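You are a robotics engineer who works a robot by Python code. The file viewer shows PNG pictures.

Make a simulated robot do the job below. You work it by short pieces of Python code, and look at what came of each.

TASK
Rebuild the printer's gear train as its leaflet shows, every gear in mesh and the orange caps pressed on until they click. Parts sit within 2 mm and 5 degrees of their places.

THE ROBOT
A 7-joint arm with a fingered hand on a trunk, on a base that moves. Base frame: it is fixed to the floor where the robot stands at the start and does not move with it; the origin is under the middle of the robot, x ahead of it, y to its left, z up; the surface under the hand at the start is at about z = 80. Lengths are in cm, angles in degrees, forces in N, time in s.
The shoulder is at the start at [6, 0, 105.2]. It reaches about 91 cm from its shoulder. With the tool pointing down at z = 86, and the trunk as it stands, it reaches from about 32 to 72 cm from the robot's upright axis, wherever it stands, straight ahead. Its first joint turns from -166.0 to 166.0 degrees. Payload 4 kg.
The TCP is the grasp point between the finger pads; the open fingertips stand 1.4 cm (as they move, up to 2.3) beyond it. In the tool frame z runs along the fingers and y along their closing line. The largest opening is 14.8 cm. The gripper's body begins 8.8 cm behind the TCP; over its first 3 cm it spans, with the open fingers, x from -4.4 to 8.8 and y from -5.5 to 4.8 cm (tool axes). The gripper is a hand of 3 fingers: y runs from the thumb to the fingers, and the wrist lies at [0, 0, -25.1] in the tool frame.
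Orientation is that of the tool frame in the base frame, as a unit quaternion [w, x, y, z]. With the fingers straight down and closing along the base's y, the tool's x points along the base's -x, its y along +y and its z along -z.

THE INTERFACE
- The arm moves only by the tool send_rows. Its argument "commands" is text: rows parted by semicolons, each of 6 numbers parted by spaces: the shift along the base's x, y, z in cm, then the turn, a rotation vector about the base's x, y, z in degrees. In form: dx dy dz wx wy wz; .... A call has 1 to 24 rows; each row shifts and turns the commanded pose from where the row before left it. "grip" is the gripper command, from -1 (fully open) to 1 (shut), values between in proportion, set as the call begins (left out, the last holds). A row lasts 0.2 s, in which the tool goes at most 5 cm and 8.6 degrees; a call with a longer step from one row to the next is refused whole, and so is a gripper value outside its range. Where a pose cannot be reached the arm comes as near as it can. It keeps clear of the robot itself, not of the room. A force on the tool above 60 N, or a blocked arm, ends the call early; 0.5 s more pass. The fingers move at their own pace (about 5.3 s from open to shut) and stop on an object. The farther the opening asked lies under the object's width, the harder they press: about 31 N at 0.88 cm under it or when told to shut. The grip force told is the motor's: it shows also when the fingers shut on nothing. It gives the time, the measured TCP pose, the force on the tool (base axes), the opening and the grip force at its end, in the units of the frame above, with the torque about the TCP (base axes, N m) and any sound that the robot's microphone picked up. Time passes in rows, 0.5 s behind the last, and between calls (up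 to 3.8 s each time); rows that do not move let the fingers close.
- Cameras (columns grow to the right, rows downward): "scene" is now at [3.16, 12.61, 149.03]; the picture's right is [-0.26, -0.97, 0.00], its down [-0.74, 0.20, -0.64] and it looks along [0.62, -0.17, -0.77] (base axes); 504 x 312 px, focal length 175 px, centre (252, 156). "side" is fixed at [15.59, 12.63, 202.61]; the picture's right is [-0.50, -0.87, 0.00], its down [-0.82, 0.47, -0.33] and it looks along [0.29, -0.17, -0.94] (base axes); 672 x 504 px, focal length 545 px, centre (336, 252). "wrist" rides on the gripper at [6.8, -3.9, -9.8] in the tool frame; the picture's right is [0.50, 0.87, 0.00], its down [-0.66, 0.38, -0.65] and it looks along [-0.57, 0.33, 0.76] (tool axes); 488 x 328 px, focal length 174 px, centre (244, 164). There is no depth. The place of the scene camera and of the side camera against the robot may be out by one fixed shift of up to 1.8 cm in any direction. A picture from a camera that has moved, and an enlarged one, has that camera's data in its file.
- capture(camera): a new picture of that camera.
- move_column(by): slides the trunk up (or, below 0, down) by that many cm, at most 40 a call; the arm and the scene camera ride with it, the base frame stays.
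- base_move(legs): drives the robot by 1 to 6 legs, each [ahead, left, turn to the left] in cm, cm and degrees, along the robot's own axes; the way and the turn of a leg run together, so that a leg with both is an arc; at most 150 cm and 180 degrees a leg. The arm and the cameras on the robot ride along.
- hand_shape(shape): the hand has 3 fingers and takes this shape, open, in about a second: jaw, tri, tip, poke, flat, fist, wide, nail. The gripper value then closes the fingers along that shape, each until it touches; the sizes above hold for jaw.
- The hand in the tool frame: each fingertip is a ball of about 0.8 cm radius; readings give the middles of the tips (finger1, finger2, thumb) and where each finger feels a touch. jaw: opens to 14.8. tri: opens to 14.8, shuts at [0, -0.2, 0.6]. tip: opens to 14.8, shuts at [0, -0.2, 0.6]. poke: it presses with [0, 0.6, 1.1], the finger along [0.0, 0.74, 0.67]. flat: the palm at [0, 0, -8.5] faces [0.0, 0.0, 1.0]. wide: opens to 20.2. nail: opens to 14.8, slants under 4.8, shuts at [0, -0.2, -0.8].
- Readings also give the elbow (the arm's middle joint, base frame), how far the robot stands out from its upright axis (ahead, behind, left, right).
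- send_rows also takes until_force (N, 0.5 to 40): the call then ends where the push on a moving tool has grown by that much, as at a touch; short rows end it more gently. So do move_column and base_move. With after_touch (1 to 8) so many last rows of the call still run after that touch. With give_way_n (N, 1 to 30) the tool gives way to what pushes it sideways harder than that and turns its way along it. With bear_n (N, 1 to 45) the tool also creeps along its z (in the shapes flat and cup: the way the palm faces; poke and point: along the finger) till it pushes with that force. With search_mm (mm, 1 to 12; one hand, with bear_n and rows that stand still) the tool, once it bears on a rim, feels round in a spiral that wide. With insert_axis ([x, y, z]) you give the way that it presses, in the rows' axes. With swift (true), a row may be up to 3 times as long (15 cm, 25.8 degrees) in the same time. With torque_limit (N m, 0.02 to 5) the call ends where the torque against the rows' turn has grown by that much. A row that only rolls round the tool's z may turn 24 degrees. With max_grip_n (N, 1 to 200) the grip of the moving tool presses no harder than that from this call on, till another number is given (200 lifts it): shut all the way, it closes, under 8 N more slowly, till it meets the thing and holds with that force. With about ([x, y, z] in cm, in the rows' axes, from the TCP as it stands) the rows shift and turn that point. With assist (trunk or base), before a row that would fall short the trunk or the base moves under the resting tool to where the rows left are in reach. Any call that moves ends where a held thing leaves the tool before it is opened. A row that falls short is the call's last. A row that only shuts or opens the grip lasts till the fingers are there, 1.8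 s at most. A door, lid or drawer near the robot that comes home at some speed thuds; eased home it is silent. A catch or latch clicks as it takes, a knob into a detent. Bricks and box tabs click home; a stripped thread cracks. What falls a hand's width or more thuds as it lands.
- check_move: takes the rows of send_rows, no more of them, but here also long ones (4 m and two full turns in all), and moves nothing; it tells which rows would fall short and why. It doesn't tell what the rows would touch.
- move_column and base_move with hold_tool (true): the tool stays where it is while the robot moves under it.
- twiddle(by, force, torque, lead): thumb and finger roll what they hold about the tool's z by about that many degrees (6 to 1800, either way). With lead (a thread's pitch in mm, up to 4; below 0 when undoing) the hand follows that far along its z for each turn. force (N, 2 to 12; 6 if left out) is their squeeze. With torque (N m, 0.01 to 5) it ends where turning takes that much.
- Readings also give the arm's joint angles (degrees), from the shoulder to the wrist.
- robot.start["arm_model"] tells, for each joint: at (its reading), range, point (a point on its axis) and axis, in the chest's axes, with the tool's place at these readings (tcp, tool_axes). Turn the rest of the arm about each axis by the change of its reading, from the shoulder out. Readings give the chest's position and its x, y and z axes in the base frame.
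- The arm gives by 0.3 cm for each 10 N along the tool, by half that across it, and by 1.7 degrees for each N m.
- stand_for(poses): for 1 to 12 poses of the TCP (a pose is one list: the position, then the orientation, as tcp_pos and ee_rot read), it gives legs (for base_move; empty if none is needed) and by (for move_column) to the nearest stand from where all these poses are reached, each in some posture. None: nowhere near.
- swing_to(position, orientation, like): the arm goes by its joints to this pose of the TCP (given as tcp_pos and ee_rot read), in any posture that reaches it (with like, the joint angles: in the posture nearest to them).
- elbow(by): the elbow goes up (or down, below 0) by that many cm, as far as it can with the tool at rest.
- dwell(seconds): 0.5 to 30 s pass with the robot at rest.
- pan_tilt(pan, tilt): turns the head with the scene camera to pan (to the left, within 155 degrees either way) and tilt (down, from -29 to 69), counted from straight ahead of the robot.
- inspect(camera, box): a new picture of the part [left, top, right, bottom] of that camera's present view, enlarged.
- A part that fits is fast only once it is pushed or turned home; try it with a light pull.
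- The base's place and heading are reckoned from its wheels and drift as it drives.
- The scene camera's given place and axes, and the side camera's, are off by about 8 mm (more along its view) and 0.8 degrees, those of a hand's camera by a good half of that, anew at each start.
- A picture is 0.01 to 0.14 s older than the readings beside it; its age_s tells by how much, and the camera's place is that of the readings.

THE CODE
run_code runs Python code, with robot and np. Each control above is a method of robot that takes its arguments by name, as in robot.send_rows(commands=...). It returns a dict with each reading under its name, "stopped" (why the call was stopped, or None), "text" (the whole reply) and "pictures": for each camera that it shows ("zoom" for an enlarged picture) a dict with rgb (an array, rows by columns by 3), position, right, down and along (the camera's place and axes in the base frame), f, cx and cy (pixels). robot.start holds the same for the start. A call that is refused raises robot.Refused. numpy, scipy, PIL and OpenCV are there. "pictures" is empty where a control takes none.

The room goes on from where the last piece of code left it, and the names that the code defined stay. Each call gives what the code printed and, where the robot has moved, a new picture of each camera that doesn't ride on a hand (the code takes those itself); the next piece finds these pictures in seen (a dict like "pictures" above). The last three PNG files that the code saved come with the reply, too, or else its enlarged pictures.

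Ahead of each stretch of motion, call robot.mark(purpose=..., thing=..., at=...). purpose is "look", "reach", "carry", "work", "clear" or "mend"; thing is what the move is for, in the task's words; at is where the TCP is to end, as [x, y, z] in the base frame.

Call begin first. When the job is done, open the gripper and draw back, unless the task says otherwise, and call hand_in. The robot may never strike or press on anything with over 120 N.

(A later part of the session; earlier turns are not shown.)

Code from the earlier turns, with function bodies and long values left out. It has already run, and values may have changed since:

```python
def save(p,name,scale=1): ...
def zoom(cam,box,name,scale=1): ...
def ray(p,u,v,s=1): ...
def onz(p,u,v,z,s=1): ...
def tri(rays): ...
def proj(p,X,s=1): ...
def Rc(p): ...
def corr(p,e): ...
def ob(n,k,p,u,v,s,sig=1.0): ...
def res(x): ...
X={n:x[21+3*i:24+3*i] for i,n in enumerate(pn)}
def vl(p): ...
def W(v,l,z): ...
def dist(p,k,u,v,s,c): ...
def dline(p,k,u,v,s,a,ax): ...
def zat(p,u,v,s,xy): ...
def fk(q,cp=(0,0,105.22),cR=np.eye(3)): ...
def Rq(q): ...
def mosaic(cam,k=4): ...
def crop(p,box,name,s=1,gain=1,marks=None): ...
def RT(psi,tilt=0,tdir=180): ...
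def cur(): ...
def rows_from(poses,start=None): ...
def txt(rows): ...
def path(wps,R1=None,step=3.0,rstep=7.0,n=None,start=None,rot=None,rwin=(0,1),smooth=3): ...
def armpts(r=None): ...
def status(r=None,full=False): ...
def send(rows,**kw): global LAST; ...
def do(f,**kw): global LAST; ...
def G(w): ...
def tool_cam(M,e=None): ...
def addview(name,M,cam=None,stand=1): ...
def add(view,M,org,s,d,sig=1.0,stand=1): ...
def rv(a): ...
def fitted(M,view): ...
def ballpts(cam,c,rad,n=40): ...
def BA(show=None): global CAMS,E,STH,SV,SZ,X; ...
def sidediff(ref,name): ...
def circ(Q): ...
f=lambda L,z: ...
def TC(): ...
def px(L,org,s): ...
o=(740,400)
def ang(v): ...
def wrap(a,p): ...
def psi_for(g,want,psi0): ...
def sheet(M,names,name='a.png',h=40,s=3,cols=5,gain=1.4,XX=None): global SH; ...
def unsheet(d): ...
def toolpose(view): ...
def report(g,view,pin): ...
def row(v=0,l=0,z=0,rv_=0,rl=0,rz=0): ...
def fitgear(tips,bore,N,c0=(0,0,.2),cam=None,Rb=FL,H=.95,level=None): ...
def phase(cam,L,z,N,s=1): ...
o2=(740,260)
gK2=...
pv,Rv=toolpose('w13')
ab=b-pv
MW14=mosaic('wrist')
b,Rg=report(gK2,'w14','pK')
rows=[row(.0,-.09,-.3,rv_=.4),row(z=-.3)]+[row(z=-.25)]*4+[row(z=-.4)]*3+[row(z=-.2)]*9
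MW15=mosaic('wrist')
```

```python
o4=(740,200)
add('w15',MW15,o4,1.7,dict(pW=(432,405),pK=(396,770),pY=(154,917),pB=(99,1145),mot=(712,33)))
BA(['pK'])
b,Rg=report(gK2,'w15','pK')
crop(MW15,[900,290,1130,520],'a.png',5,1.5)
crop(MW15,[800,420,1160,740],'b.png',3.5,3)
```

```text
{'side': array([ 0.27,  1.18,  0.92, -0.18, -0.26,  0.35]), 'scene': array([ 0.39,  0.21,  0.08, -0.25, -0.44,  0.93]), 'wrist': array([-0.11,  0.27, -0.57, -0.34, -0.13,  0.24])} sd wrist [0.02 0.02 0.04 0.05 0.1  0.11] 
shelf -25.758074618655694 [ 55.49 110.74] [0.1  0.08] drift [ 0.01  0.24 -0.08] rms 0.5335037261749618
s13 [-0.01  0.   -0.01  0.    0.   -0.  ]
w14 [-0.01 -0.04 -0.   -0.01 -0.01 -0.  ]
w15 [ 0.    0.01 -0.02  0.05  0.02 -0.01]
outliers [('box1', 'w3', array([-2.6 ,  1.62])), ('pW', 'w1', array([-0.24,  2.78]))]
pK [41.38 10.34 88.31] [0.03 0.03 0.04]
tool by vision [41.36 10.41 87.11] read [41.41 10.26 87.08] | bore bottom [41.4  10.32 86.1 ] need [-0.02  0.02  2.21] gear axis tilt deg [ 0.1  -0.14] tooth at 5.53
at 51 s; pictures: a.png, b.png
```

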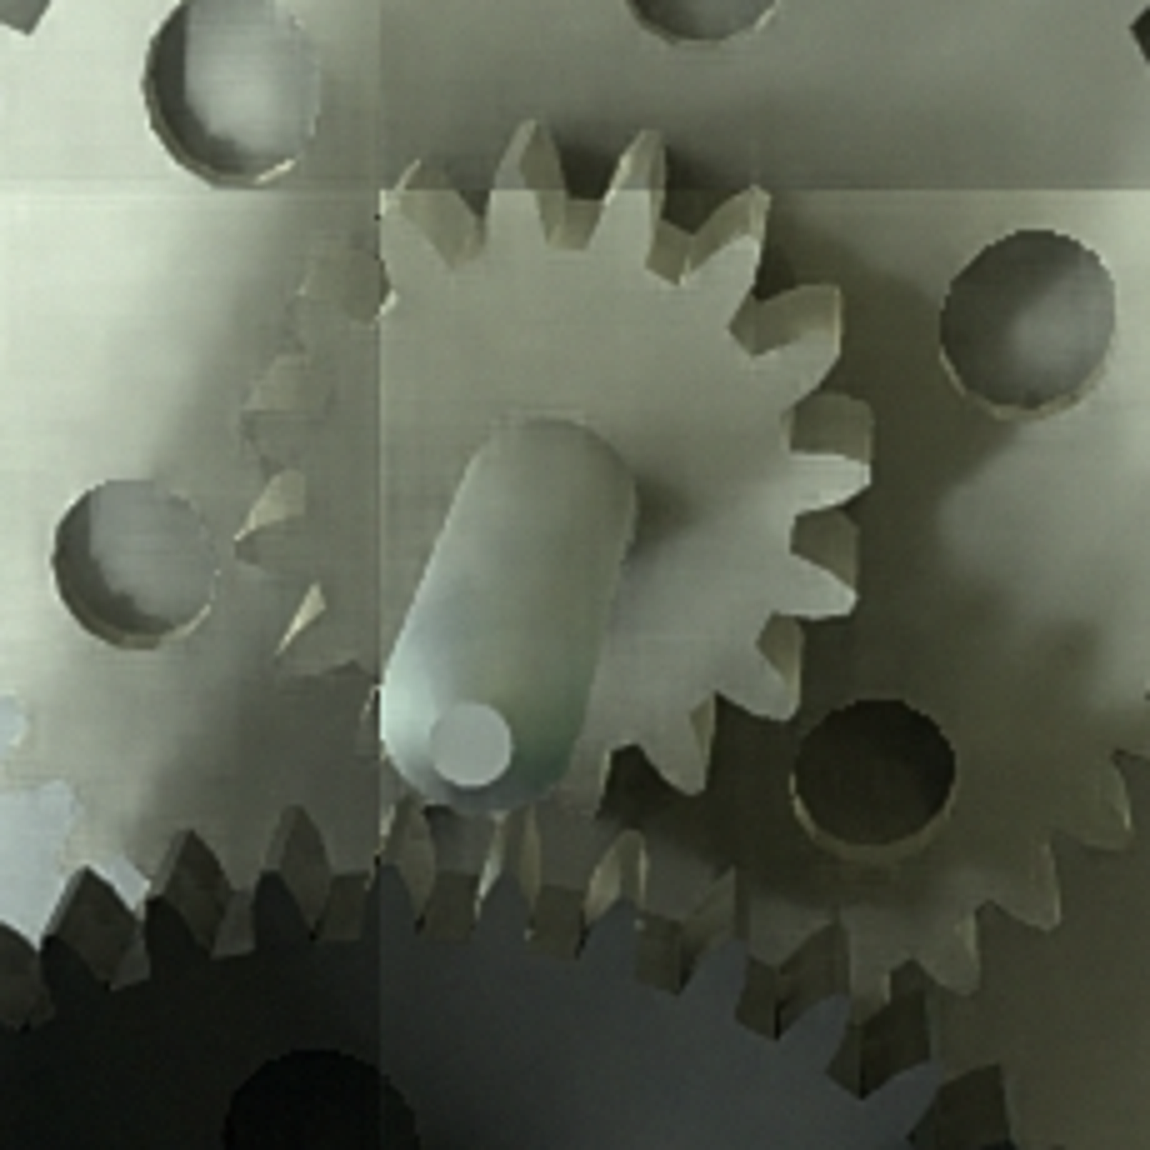

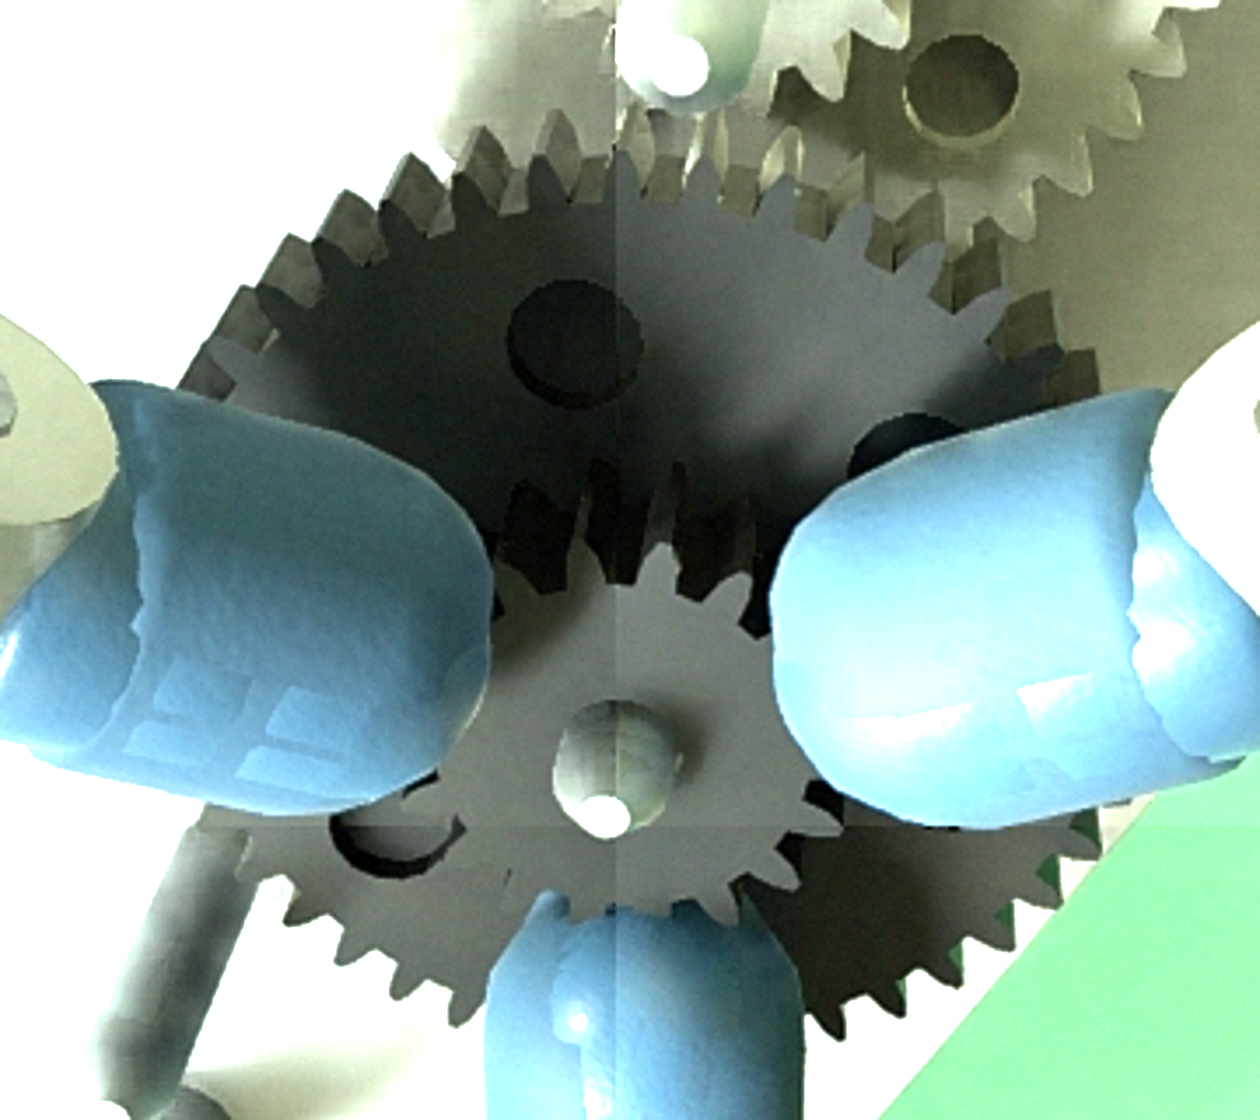

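```python
o5=(800,420)
gK3=fitgear(px([(621,150),(538,155),(458,175),(383,203),(316,240),(258,288),(209,341),(705,155),(788,177),(867,204),(941,243),(1006,289),(1061,348),(287,923),(337,964),(393,999),(454,1026),(840,1040),(903,1015),(961,985),(1013,947),(1059,905),(1098,856)],o5,3.5),None,44)
b,Rg=report(gK3,'w15','pK')
w=fitted(MW15,'w15')
L=px([(511,176),(638,183),(753,239),(836,345),(870,473),(856,603),(790,716),(694,794),(236,545),(389,212)],(900,290),5)
for z in (85.7,85.8,85.9): ph=phase(w,L,z,16)
print(vl(X['pW']),ang(X['pK']-X['pW']))
d=ang(X['pK']-X['pW']); off=wrap(ph+11.25-d,22.5); print('want',(d+180-off*16/44)%(360/44))
print('black thickness',[ (b[2]+.7)-zat(w,*px(bt,o5,3.5),1,onz(w,*px(t,o5,3.5),b[2]+.7)) for t,bt in [((538,155),(556,110)),((458,175),(482,127)),((383,203),(410,154)),((316,240),(345,190))]])
```

```text
gear centre(disc top) [-0.09  0.05  0.28] tilt [-7.91 -3.08] phase 7.27 rms 0.33
tool by vision [41.36 10.41 87.11] read [41.41 10.26 87.08] | bore bottom [41.35 10.32 86.13] need [0.03 0.01 2.18] gear axis tilt deg [1.18 1.1 ] tooth at 5.75
centre [39.88 13.78] r 1.107 sd 0.008 phase -8.10 coh 0.98
centre [39.88 13.81] r 1.098 sd 0.008 phase -8.10 coh 0.98
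centre [39.87 13.83] r 1.089 sd 0.008 phase -8.10 coh 0.98
[39.86 13.79 88.32] -66.32647630267647
want 6.592412302805156
black thickness [np.float64(0.6603295784579757), np.float64(0.707611675639825), np.float64(0.7087085122996655), np.float64(0.7027474211737825)]
at 51 s; pictures: none, as the robot has not moved
```

```python
pv,Rv=toolpose('w15'); ab=b+[0,0,1.4]-pv
rows=[row(0,0,-.1,rv_=.4,rl=-.4,rz=.85)]+[row(z=-.15)]*10
send(rows,until_force=6,about=[float(a) for a in ab])
MW16=mosaic('wrist')
crop(MW16,[740,250,1340,950],'a.png',1.7,1.6,proj(TC(),gK3['tips']))
zz=zoom('scene',[275,95,359,147],'b.png',2.5)
```

```text
t 54.1 stop: stopped in row 11: the force on the tool changed by as much as was asked; the commanded pose now lies on the row's line, as far along as the tool got | vlz [41.4  10.33 85.82] psi 119.13 zaxis deg [-8.48  2.43] F [-0.76 -0.03  1.6 ] T [0.03 0.01 0.  ] w 2.02 ff 12.6
   tips [[1.43, 0.77, -0.9], [-1.6, 1.0, -0.92], [-0.05, -1.8, -0.85]] q [-11.4, 4.5, -41.6, 87.9, 0.9, 97.4, -29.6] chest z 74.38 elbow [ 16.84  25.44 107.85] wrist [ 45.14   9.26 110.68] slope 1.3
   > touch: [[0.95, 0.47, -0.29], [-1.12, 0.64, -0.3], [-0.07, -1.33, -0.21]]
   > joints allow a turn about the tool's z of: [200.0, -140.0]
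   > stopped in row 11: the force on the tool changed by as much as was asked; the commanded pose now lies on the row's line, as far along as the tool got
at 54 s; pictures: scene, side, a.png, b.png
```

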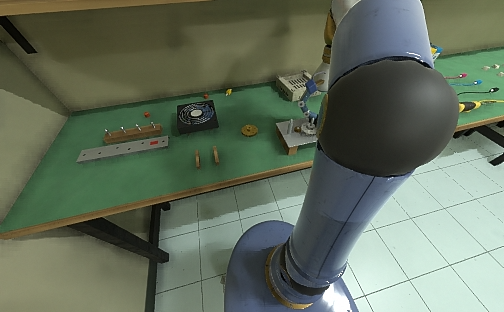

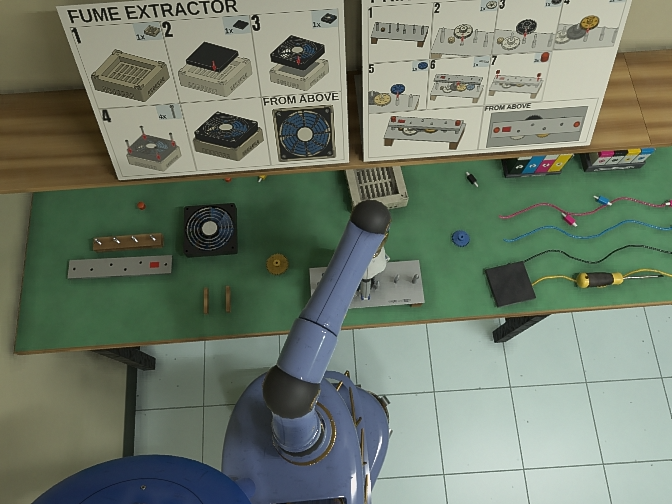

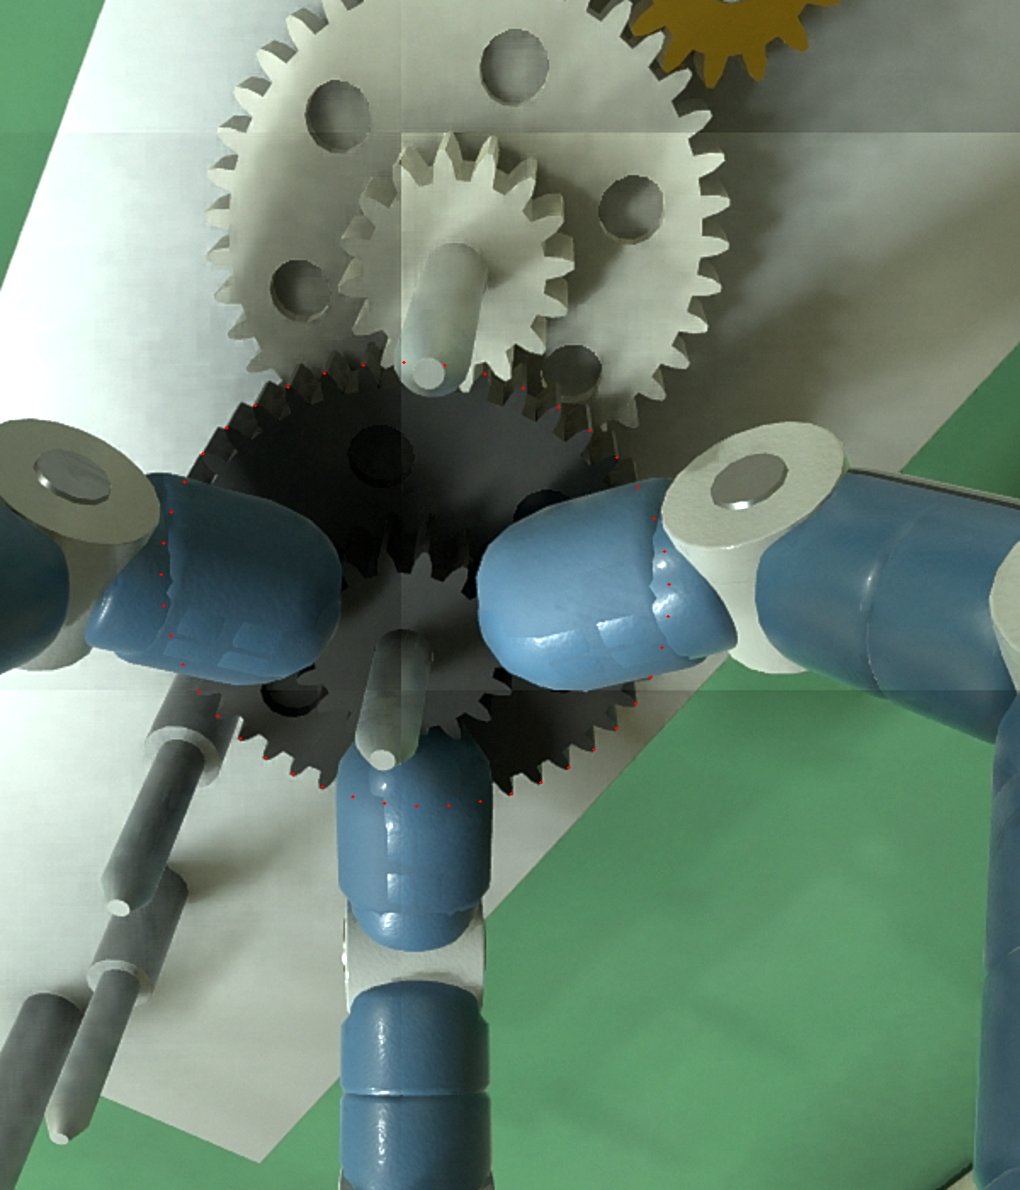

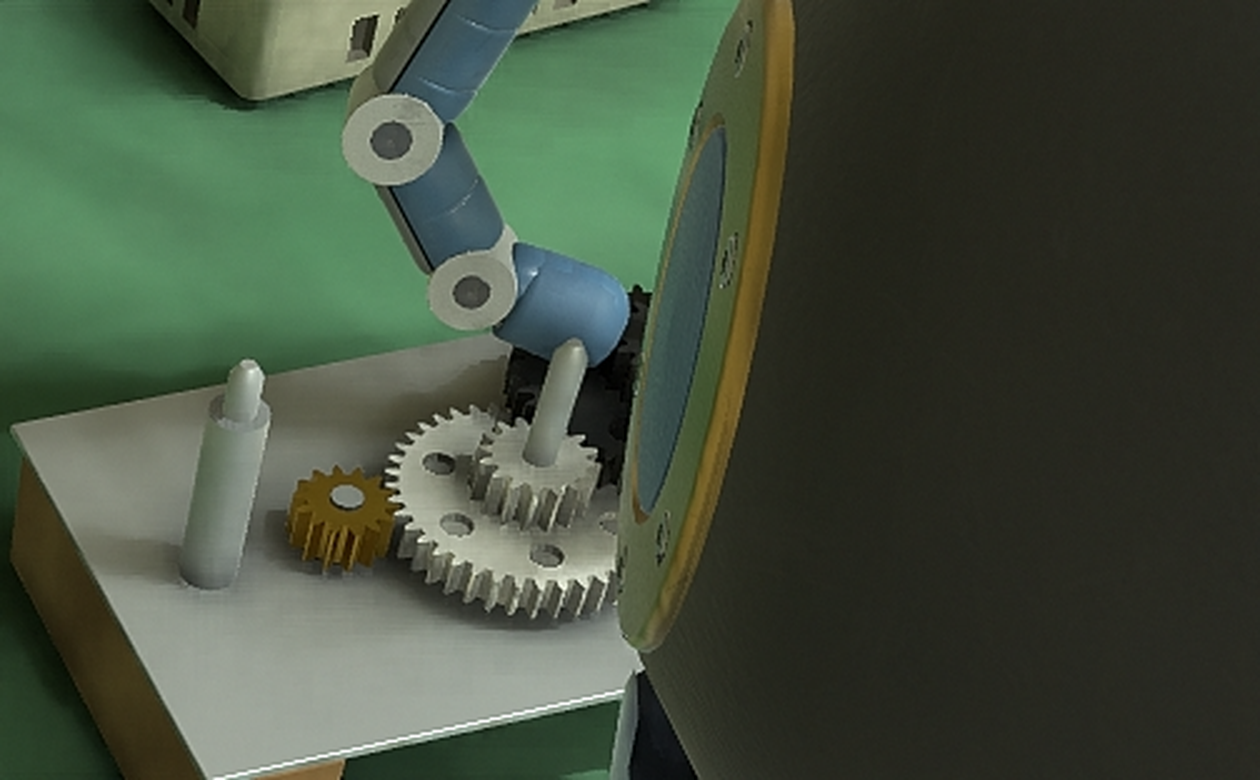

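```python
p,R=cur()
robot.mark(purpose='clear',thing='black gear',at=[float(p[0]),float(p[1]),90.5])
send([row(),row(),row(z=.6),row(z=1.6),row(z=2.0)],grip=G(3.3))
tg=W(48.1,29.3,84.0)
robot.mark(purpose='reach',thing='yellow gear',at=[float(tg[0]),float(tg[1]),80.7])
send(path([W(42,12,92),W(48.1,29.3,91.5),tg],RT(180),step=3,n=13,rwin=(0,.85)))
MW17=mosaic('wrist')
crop(MW17,[740,260,1240,700],'a.png',2.5,1.3)
zz=zoom('scene',[285,95,369,147],'b.png',2.5)
zs=zoom('side',[310,245,422,329],'x.jpg',2); crop(zs,[120,130,560,350],'c.png',3,1.8)
```

```text
t 56.4 stop: None | vlz [41.34 10.33 90.15] psi 119.13 zaxis deg [-8.48  2.43] F [ 0.13 -0.05 -0.4 ] T [0.01 0.04 0.02] w 3.29 ff 0.1
   tips [[2.05, 1.23, -0.81], [-2.08, 1.22, -0.81], [0.07, -2.43, -0.89]] q [-10.1, 5.9, -41.8, 79.0, 1.7, 105.1, -30.8] chest z 74.38 elbow [ 17.57  25.23 107.3 ] wrist [ 45.08   9.23 114.93] slope -6.6
   > joints allow a turn about the tool's z of: [230.0, -140.0]
t 59.4 stop: None | vlz [48.07 29.44 83.89] psi 179.84 zaxis deg [-0.12 -0.22] F [ 0.26 -0.32 -0.3 ] T [ 0.04  0.02 -0.02] w 3.29 ff 0.1
   tips [[2.05, 1.23, -0.81], [-2.08, 1.22, -0.81], [0.07, -2.43, -0.89]] q [-25.8, 1.6, -22.2, 93.1, 0.5, 85.6, -56.0] chest z 74.38 elbow [ 15.74  27.46 107.98] wrist [ 48.18  29.41 109.01] slope 4.6
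   > joints allow a turn about the tool's z of: [230.0, -110.0]
at 59 s; pictures: scene, side, a.png, b.png, c.png
```

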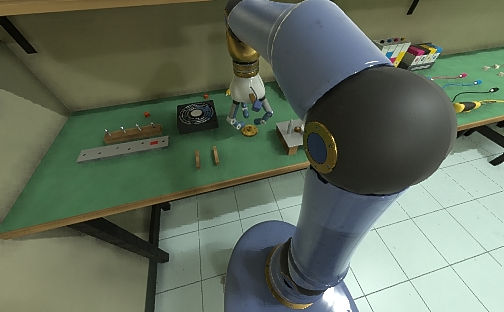

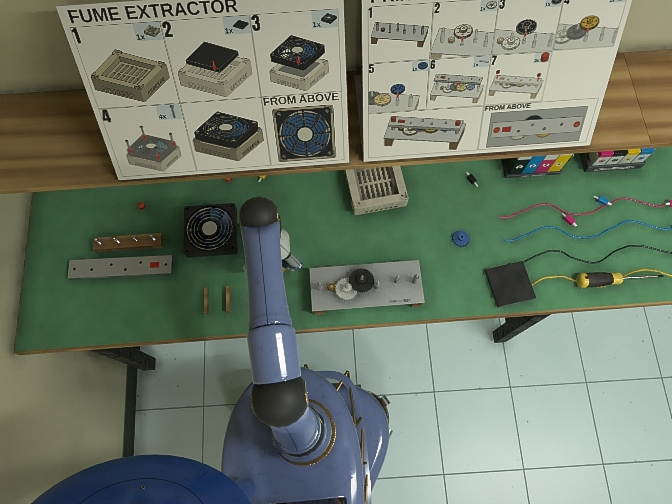

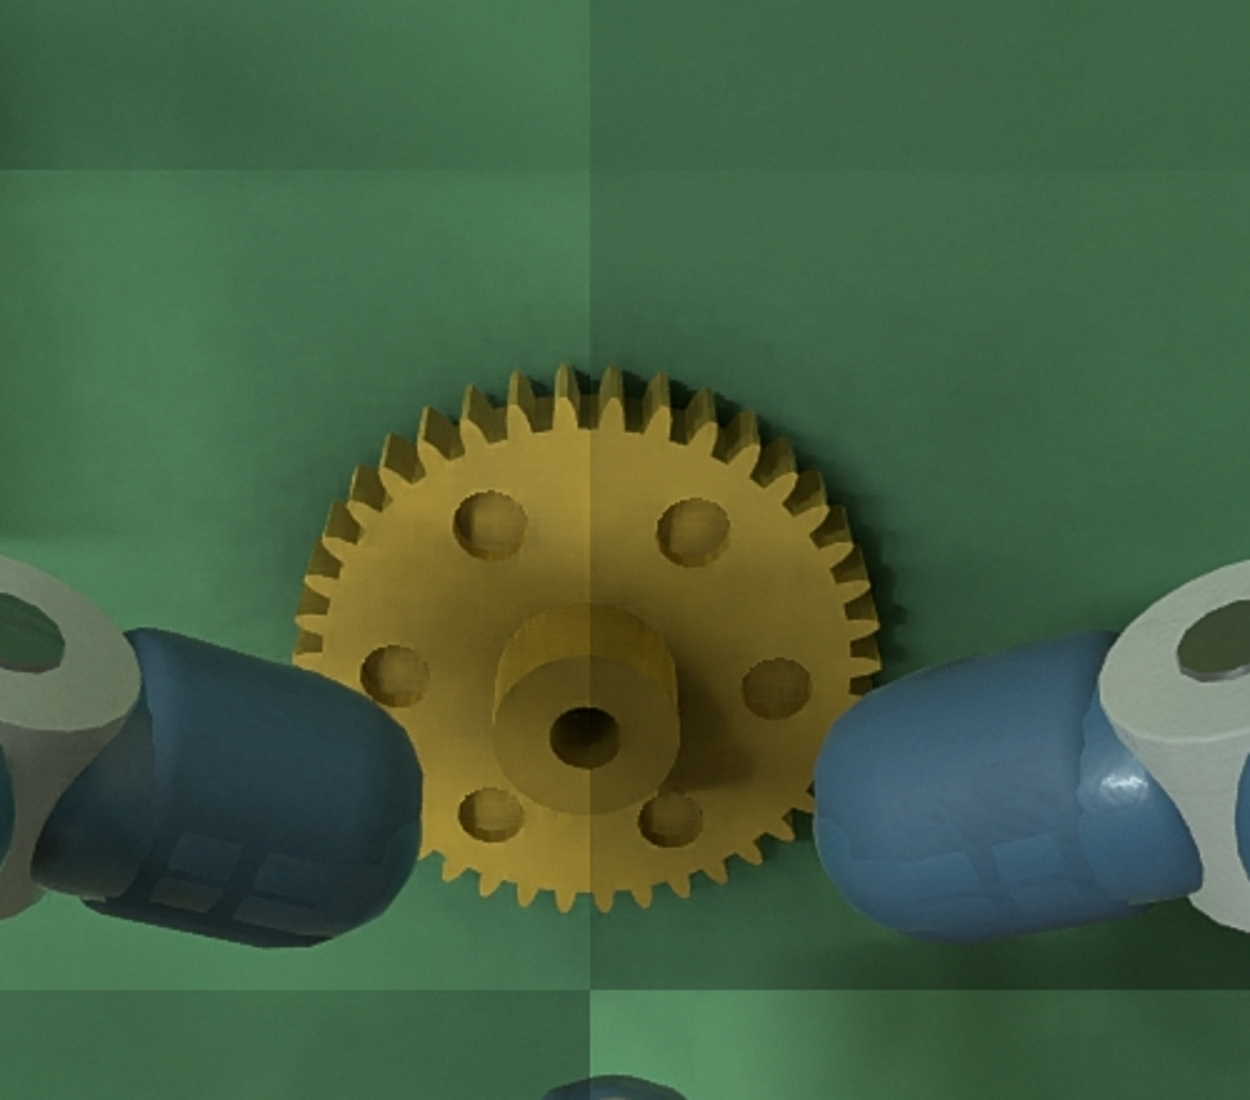

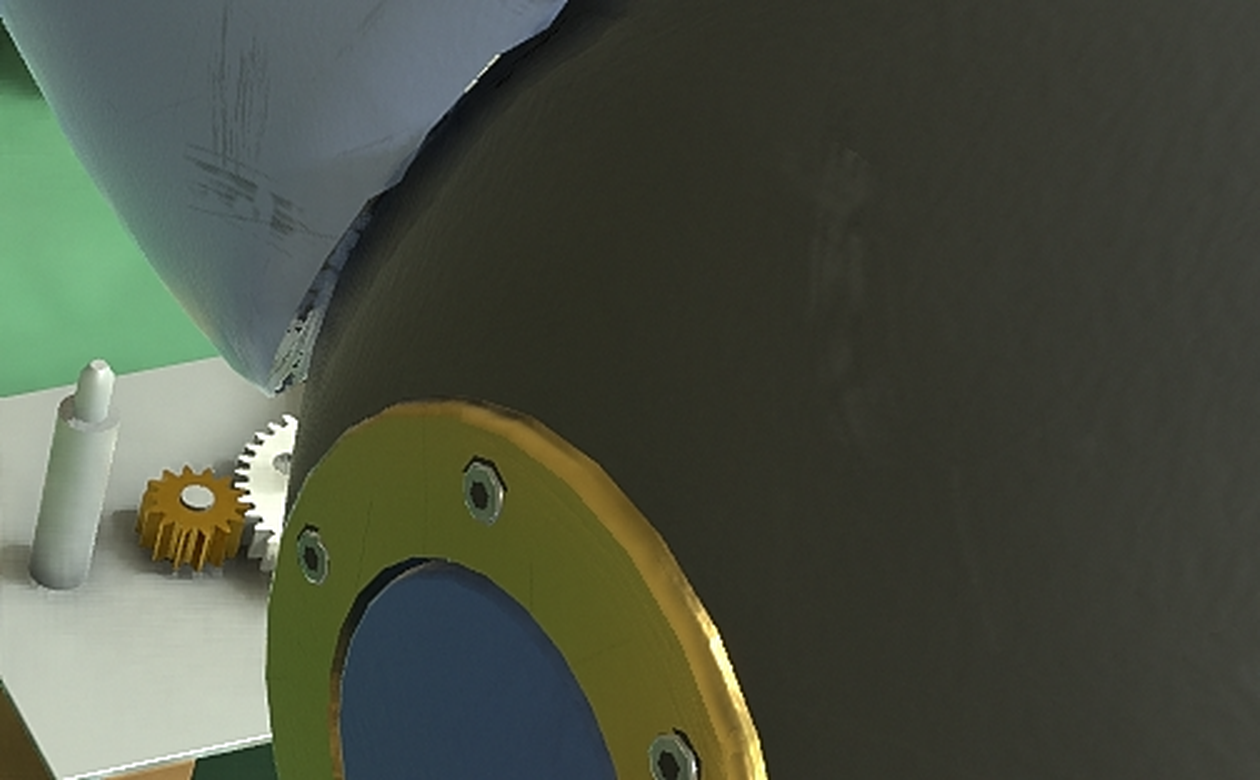

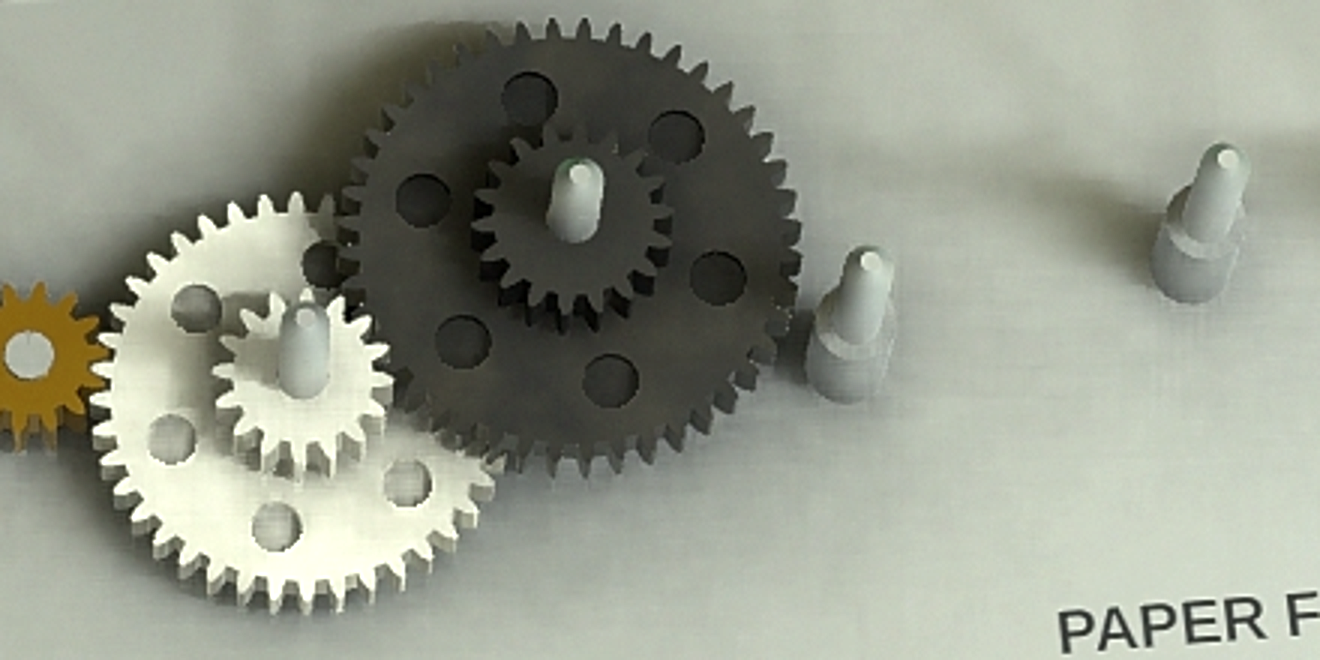

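```python
sdz=fitted(zs,'side0')
phK=phase(sdz,px([(472,226),(474,193),(489,162),(513,139),(481,259),(501,287),(529,306),(562,314),(596,313),(629,298),(655,275),(670,245),(672,212),(663,178)],(120,130),3),86.6,18)
print(phase(sdz,px([(392,380),(389,348),(371,317),(343,296),(307,288),(272,291),(243,309),(221,338),(212,370),(218,404),(234,434),(262,455),(296,463),(332,459),(363,441),(384,414)],(120,130),3),85.8,16))
g=fitgear(px([(564,397),(615,398),(513,403),(464,418),(419,441),(380,470),(347,504),(322,540),(304,580),(295,621),(666,406),(714,423),(757,446),(795,475),(827,509),(852,547),(870,586),(879,627),(605,913),(564,913),(524,908),(484,897),(446,882),(646,909),(686,899),(724,884),(760,864),(793,840)],o2,2.5),px((585,738),o2,2.5),40,c0=(0,0,3.3))
p,R=cur(); d=vl(R@g['c']); print(vl(p+R@g['c']),d,np.degrees(vl(R@g['R'][:,2])))
assert np.hypot(*d[:2])<.6 and abs(d[2]+3.2)<.3
h=-d[2]
rows=[row(d[0],d[1],-1.0,rv_=.2,rl=-.1),row(z=-1.0),row(z=-(h-2.6)),row(z=-.35),row(z=-.15)]+[row(z=-.1)]*6
send(rows,until_force=3,grip=G(2.6))
send([row()]*4,grip=1,max_grip_n=9)
MW18=mosaic('wrist')
crop(MW18,[740,400,1240,780],'a.png',2.5,1.4)
```

```text
centre [41.32 10.37] r 1.230 sd 0.005 phase 9.46 coh 0.98
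centre [39.84 13.79] r 1.111 sd 0.010 phase -8.50 coh 0.99
-8.499892941862194
gear centre(disc top) [-0.18 -0.06  3.12] tilt [-0.64 -0.21] phase 6.84 rms 0.50
[48.19 29.29 80.77] [ 0.12 -0.16 -3.12] [-0.38 -0.23 57.29]
t 62.2 stop: stopped in row 10: the force on the tool changed by as much as was asked; the commanded pose now lies on the row's line, as far along as the tool got | vlz [48.2  29.25 80.61] psi 180.35 zaxis deg [-0.11  0.23] F [0.31 0.04 1.4 ] T [-0.01 -0.03  0.03] w 2.56 ff 0.0
   tips [[1.81, 0.97, -0.78], [-1.77, 1.04, -0.79], [-0.05, -2.08, -0.71]] q [-25.2, 1.9, -22.2, 98.4, 1.1, 79.9, -57.2] chest z 74.38 elbow [ 15.7   27.18 107.89] wrist [ 48.31  29.06 105.82] slope 10.1
   > touch: [-, [-1.69, 0.83, 0.06], -]
   > joints allow a turn about the tool's z of: [230.0, -110.0]
   > stopped in row 10: the force on the tool changed by as much as was asked; the commanded pose now lies on the row's line, as far along as the tool got
t 64.0 stop: None | vlz [48.2  29.25 80.58] psi 180.35 zaxis deg [-0.11  0.23] F [-1.05 -0.83 -0.7 ] T [-0.04  0.   -0.02] w 1.3 ff 9.3
   tips [[1.04, 0.67, -0.91], [-1.2, 0.55, -0.94], [-0.05, -1.37, -0.89]] q [-25.2, 1.9, -22.2, 98.5, 1.1, 79.8, -57.3] chest z 74.38 elbow [ 15.7   27.18 107.89] wrist [ 48.32  29.07 105.76] slope 10.2
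   > mean force: [-0.04, 0.03, 0.74]
   > touch: [[0.67, 0.44, -0.76], [-0.63, 0.54, -0.74], [0.16, -0.8, -0.89]]
   > joints allow a turn about the tool's z of: [230.0, -110.0]
at 64 s; pictures: scene, side, a.png
```

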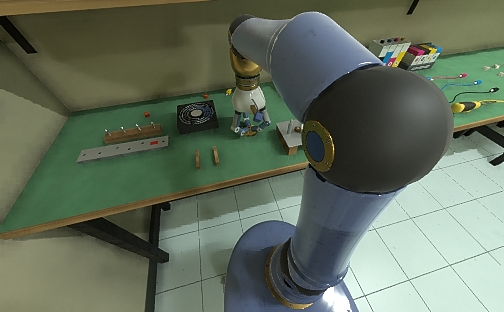

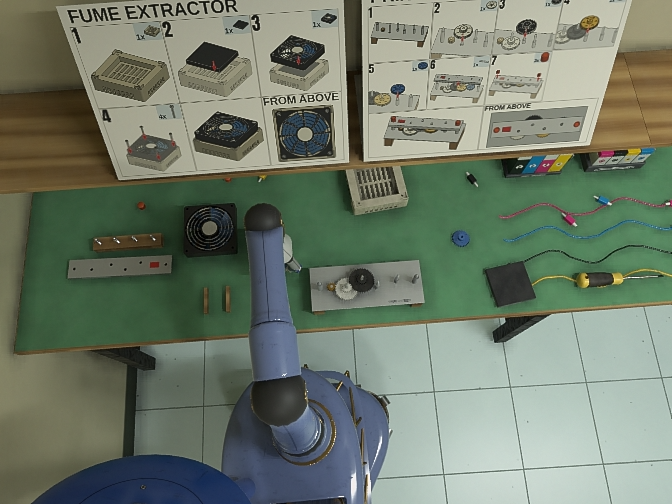

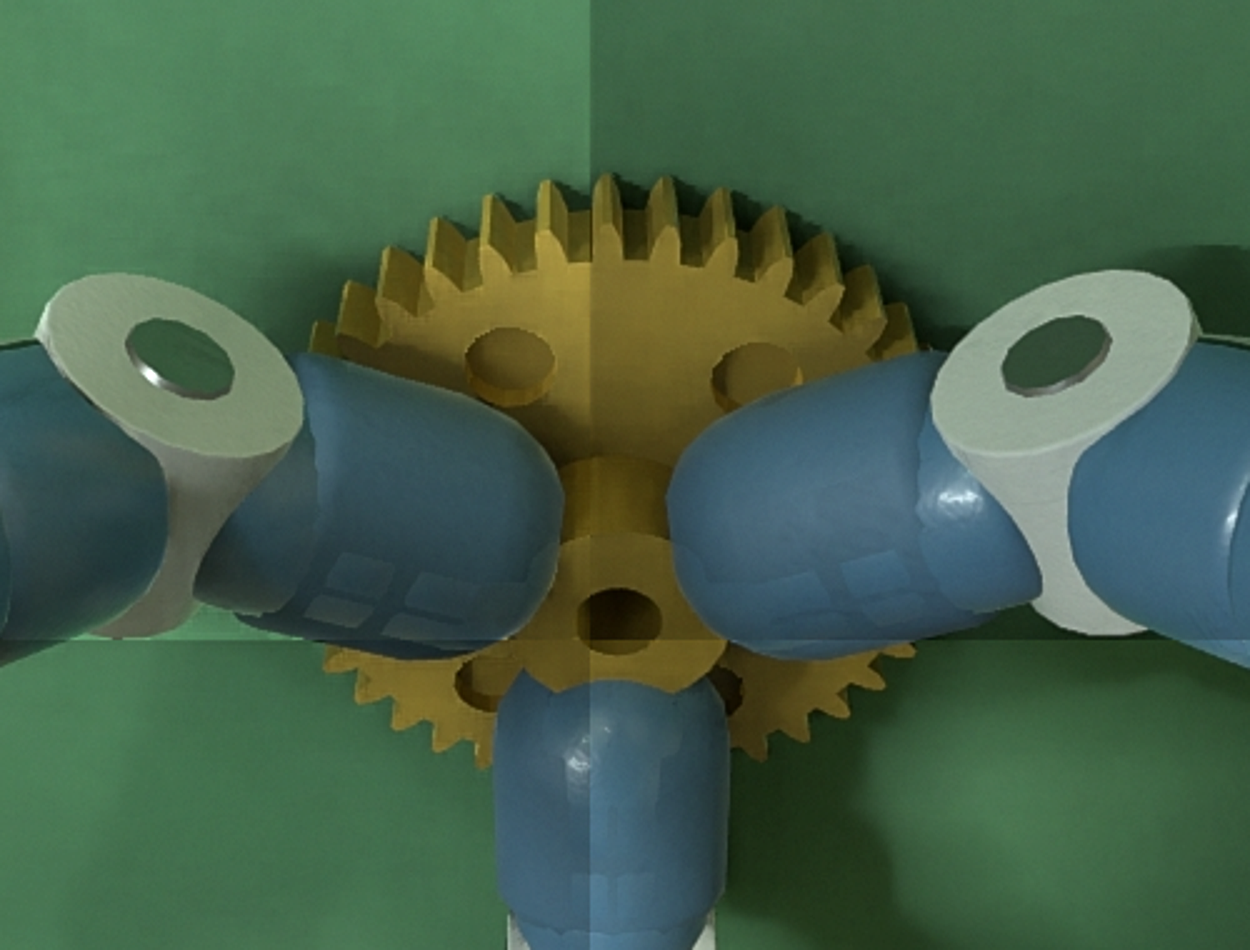

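```python
gY=fitgear(px([(608,225),(545,228),(484,242),(426,265),(378,297),(672,228),(733,238),(790,259),(841,287),(885,322),(326,672),(358,704),(394,731),(436,753),(481,770),(763,760),(808,741),(849,716),(886,688),(916,655)],o,2.5),px((619,621),o,2.5),40)
def want(a,b,ph,Na,Nb):
    d=ang(X[b]-X[a]); off=wrap(ph+180/Na-d,360/Na); return (d+180-off*Na/Nb)%(360/Nb)
wY=want('pK','pY',phK,18,40); psi=psi_for(gY,wY,180); print(wY,psi)
tg=X['pY']-RT(psi)@gY['c']; tg[2]=90.2
robot.mark(purpose='carry',thing='yellow gear',at=[float(tg[0]),float(tg[1]),86.4])
p,R=cur(); st=(p+[0,0,1.0],R)
send(np.vstack([row(z=.3),row(z=.7),path([W(48.2,29,91),W(42,11,92),tg],RT(psi),n=17,start=st)]))
MW19=mosaic('wrist')
sheet(MW19,['cNL','cNR','cFL','cFR','pR','pB','mot','pL','pW','gB'])
crop(MW19,[740,300,1340,780],'b.png',2.2,1.5,proj(TC(),gY['tips']))
zz=zoom('scene',[290,85,374,137],'c.png',2.5)
```

```text
gear centre(disc top) [ 0.06  0.06 -0.13] tilt [-0.04 -0.64] phase 4.58 rms 0.83
8.09562222787143 177.51980789365456
t 68.1 stop: None | vlz [40.05  6.69 90.36] psi 177.32 zaxis deg [0.13 0.22] F [-0.67  0.01  0.1 ] T [-0.01  0.02 -0.04] w 1.23 ff 8.9
   tips [[1.19, 0.59, -0.92], [-1.12, 0.7, -0.91], [-0.05, -1.37, -0.89]] q [-4.7, -0.8, -39.2, 84.0, -0.3, 96.7, -91.5] chest z 74.38 elbow [ 13.86  24.49 108.02] wrist [ 39.94   6.58 115.45] slope -6.6
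   > touch: [[0.68, 0.41, -0.81], [-0.62, 0.44, -0.85], [-0.03, -0.83, -0.92]]
   > joints allow a turn about the tool's z of: [260.0, -80.0]
at 68 s; pictures: scene, side, a.png, b.png, c.png
```

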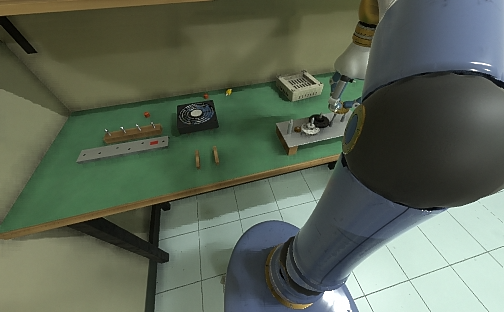

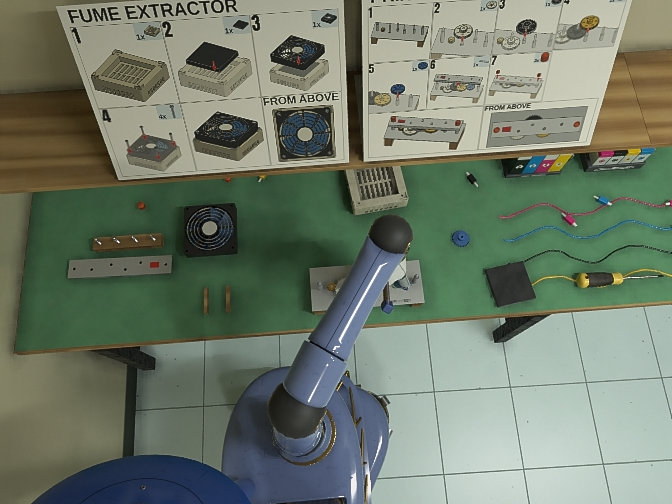

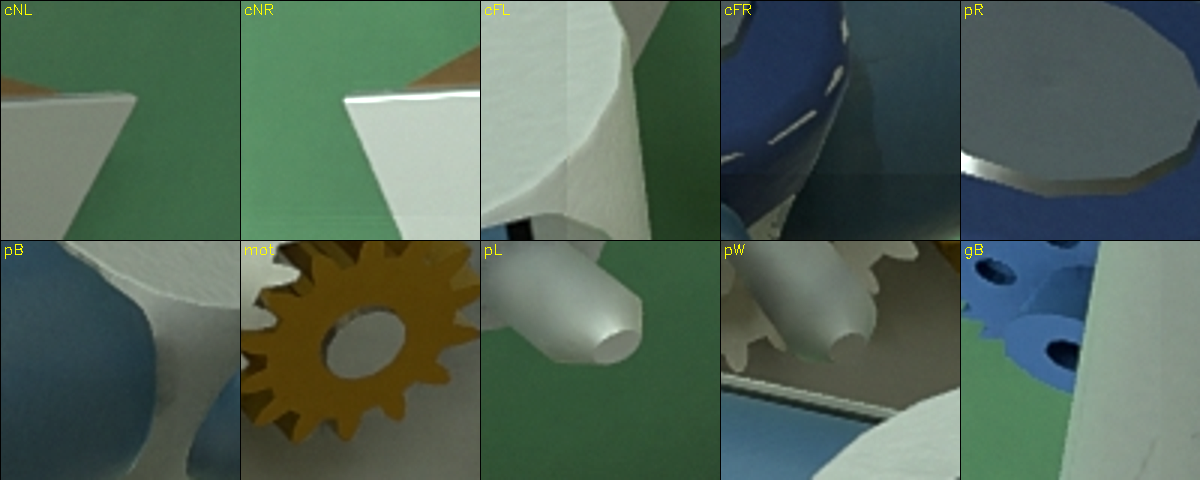

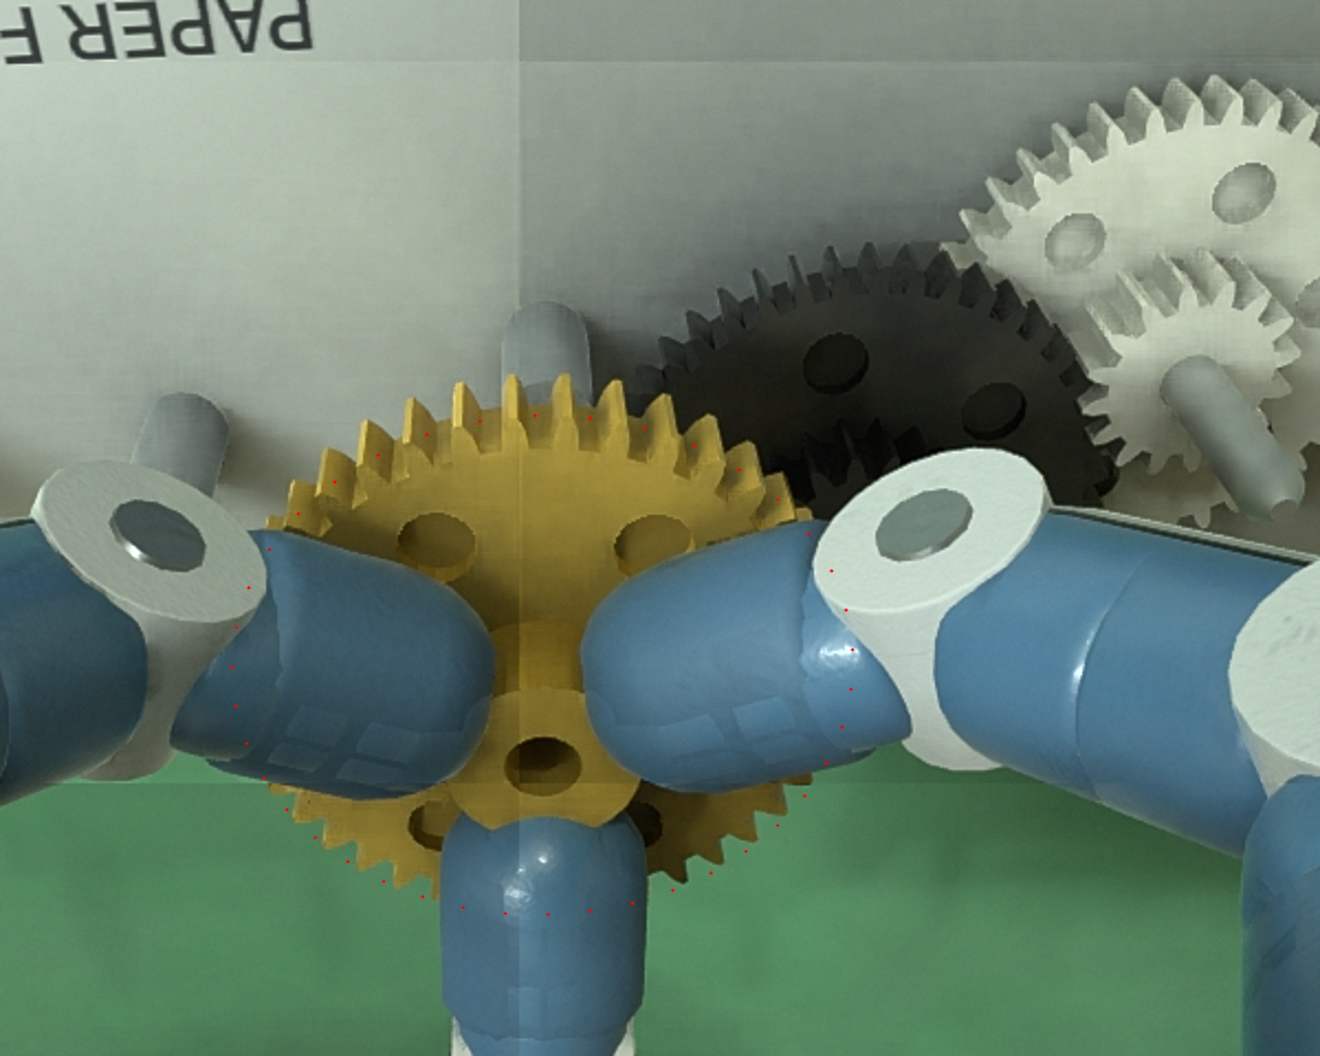

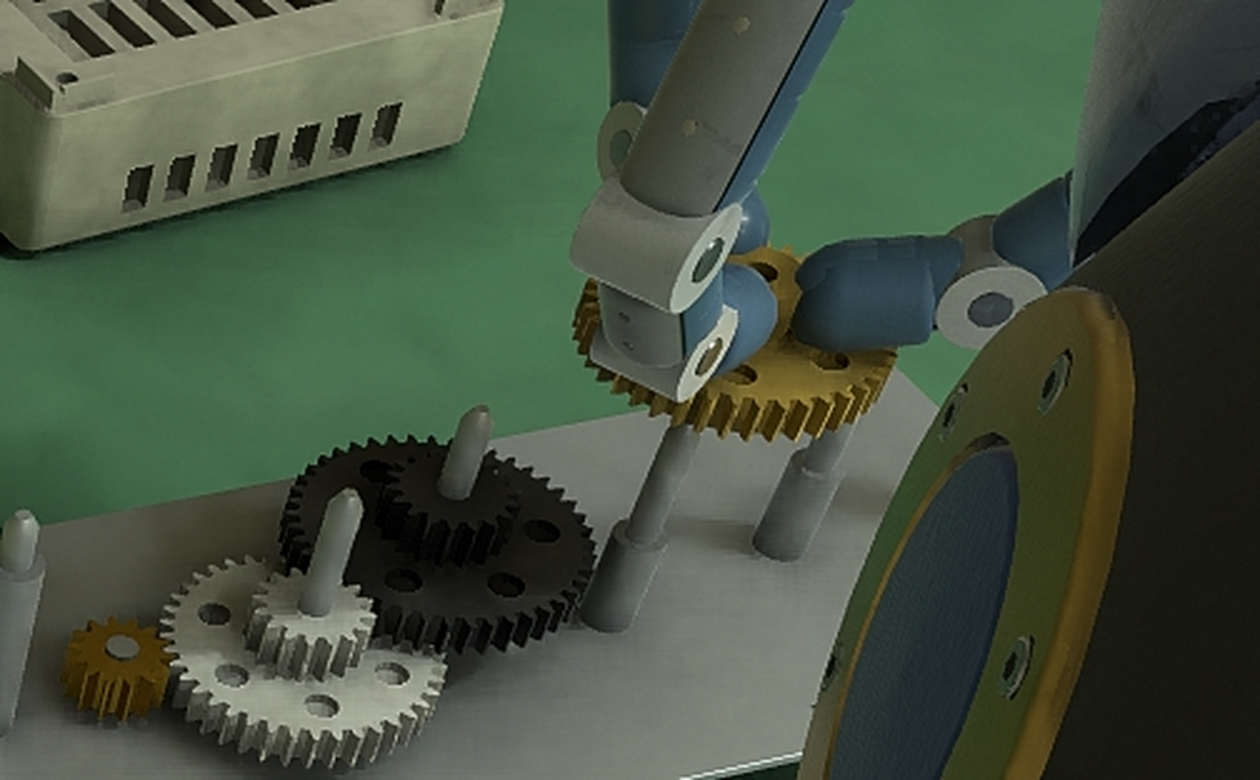

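```python
add('w19',MW19,(0,0),1,unsheet(dict(cNL=(136,98),cNR=(344,101),mot=(366,345),pL=(615,346),pW=(850,347),gB=(1068,355))))
zz['cam']='scene'; add('s19',zz,(0,0),2.5,dict(pL=(22,514),pW=(348,492),pK=(481,409),mot=(122,646),box1=(66,78)))
BA(['pY'])
crop(MW19,[800,420,1160,740],'a.png',3.5,1.8)
```

```text
{'side': array([ 0.22,  1.13,  0.95, -0.2 , -0.23,  0.42]), 'scene': array([ 0.35,  0.2 ,  0.11, -0.25, -0.38,  0.98]), 'wrist': array([-0.11,  0.27, -0.56, -0.35, -0.16,  0.3 ])} sd wrist [0.02 0.02 0.04 0.05 0.09 0.11] 
shelf -25.831780127585496 [ 55.47 110.72] [0.1  0.08] drift [-0.01  0.26 -0.09] rms 0.5361354040857184
w15 [-0.01  0.   -0.03  0.05  0.01 -0.  ]
w19 [-0.01  0.04  0.12 -0.04  0.05  0.02]
s19 [-0.    0.01  0.   -0.   -0.    0.  ]
outliers [('box1', 'w3', array([-2.57,  1.55])), ('pW', 'w1', array([-0.04,  2.9 ]))]
pY [39.97  6.98 88.32] [0.03 0.03 0.04]
at 68 s; pictures: a.png
```

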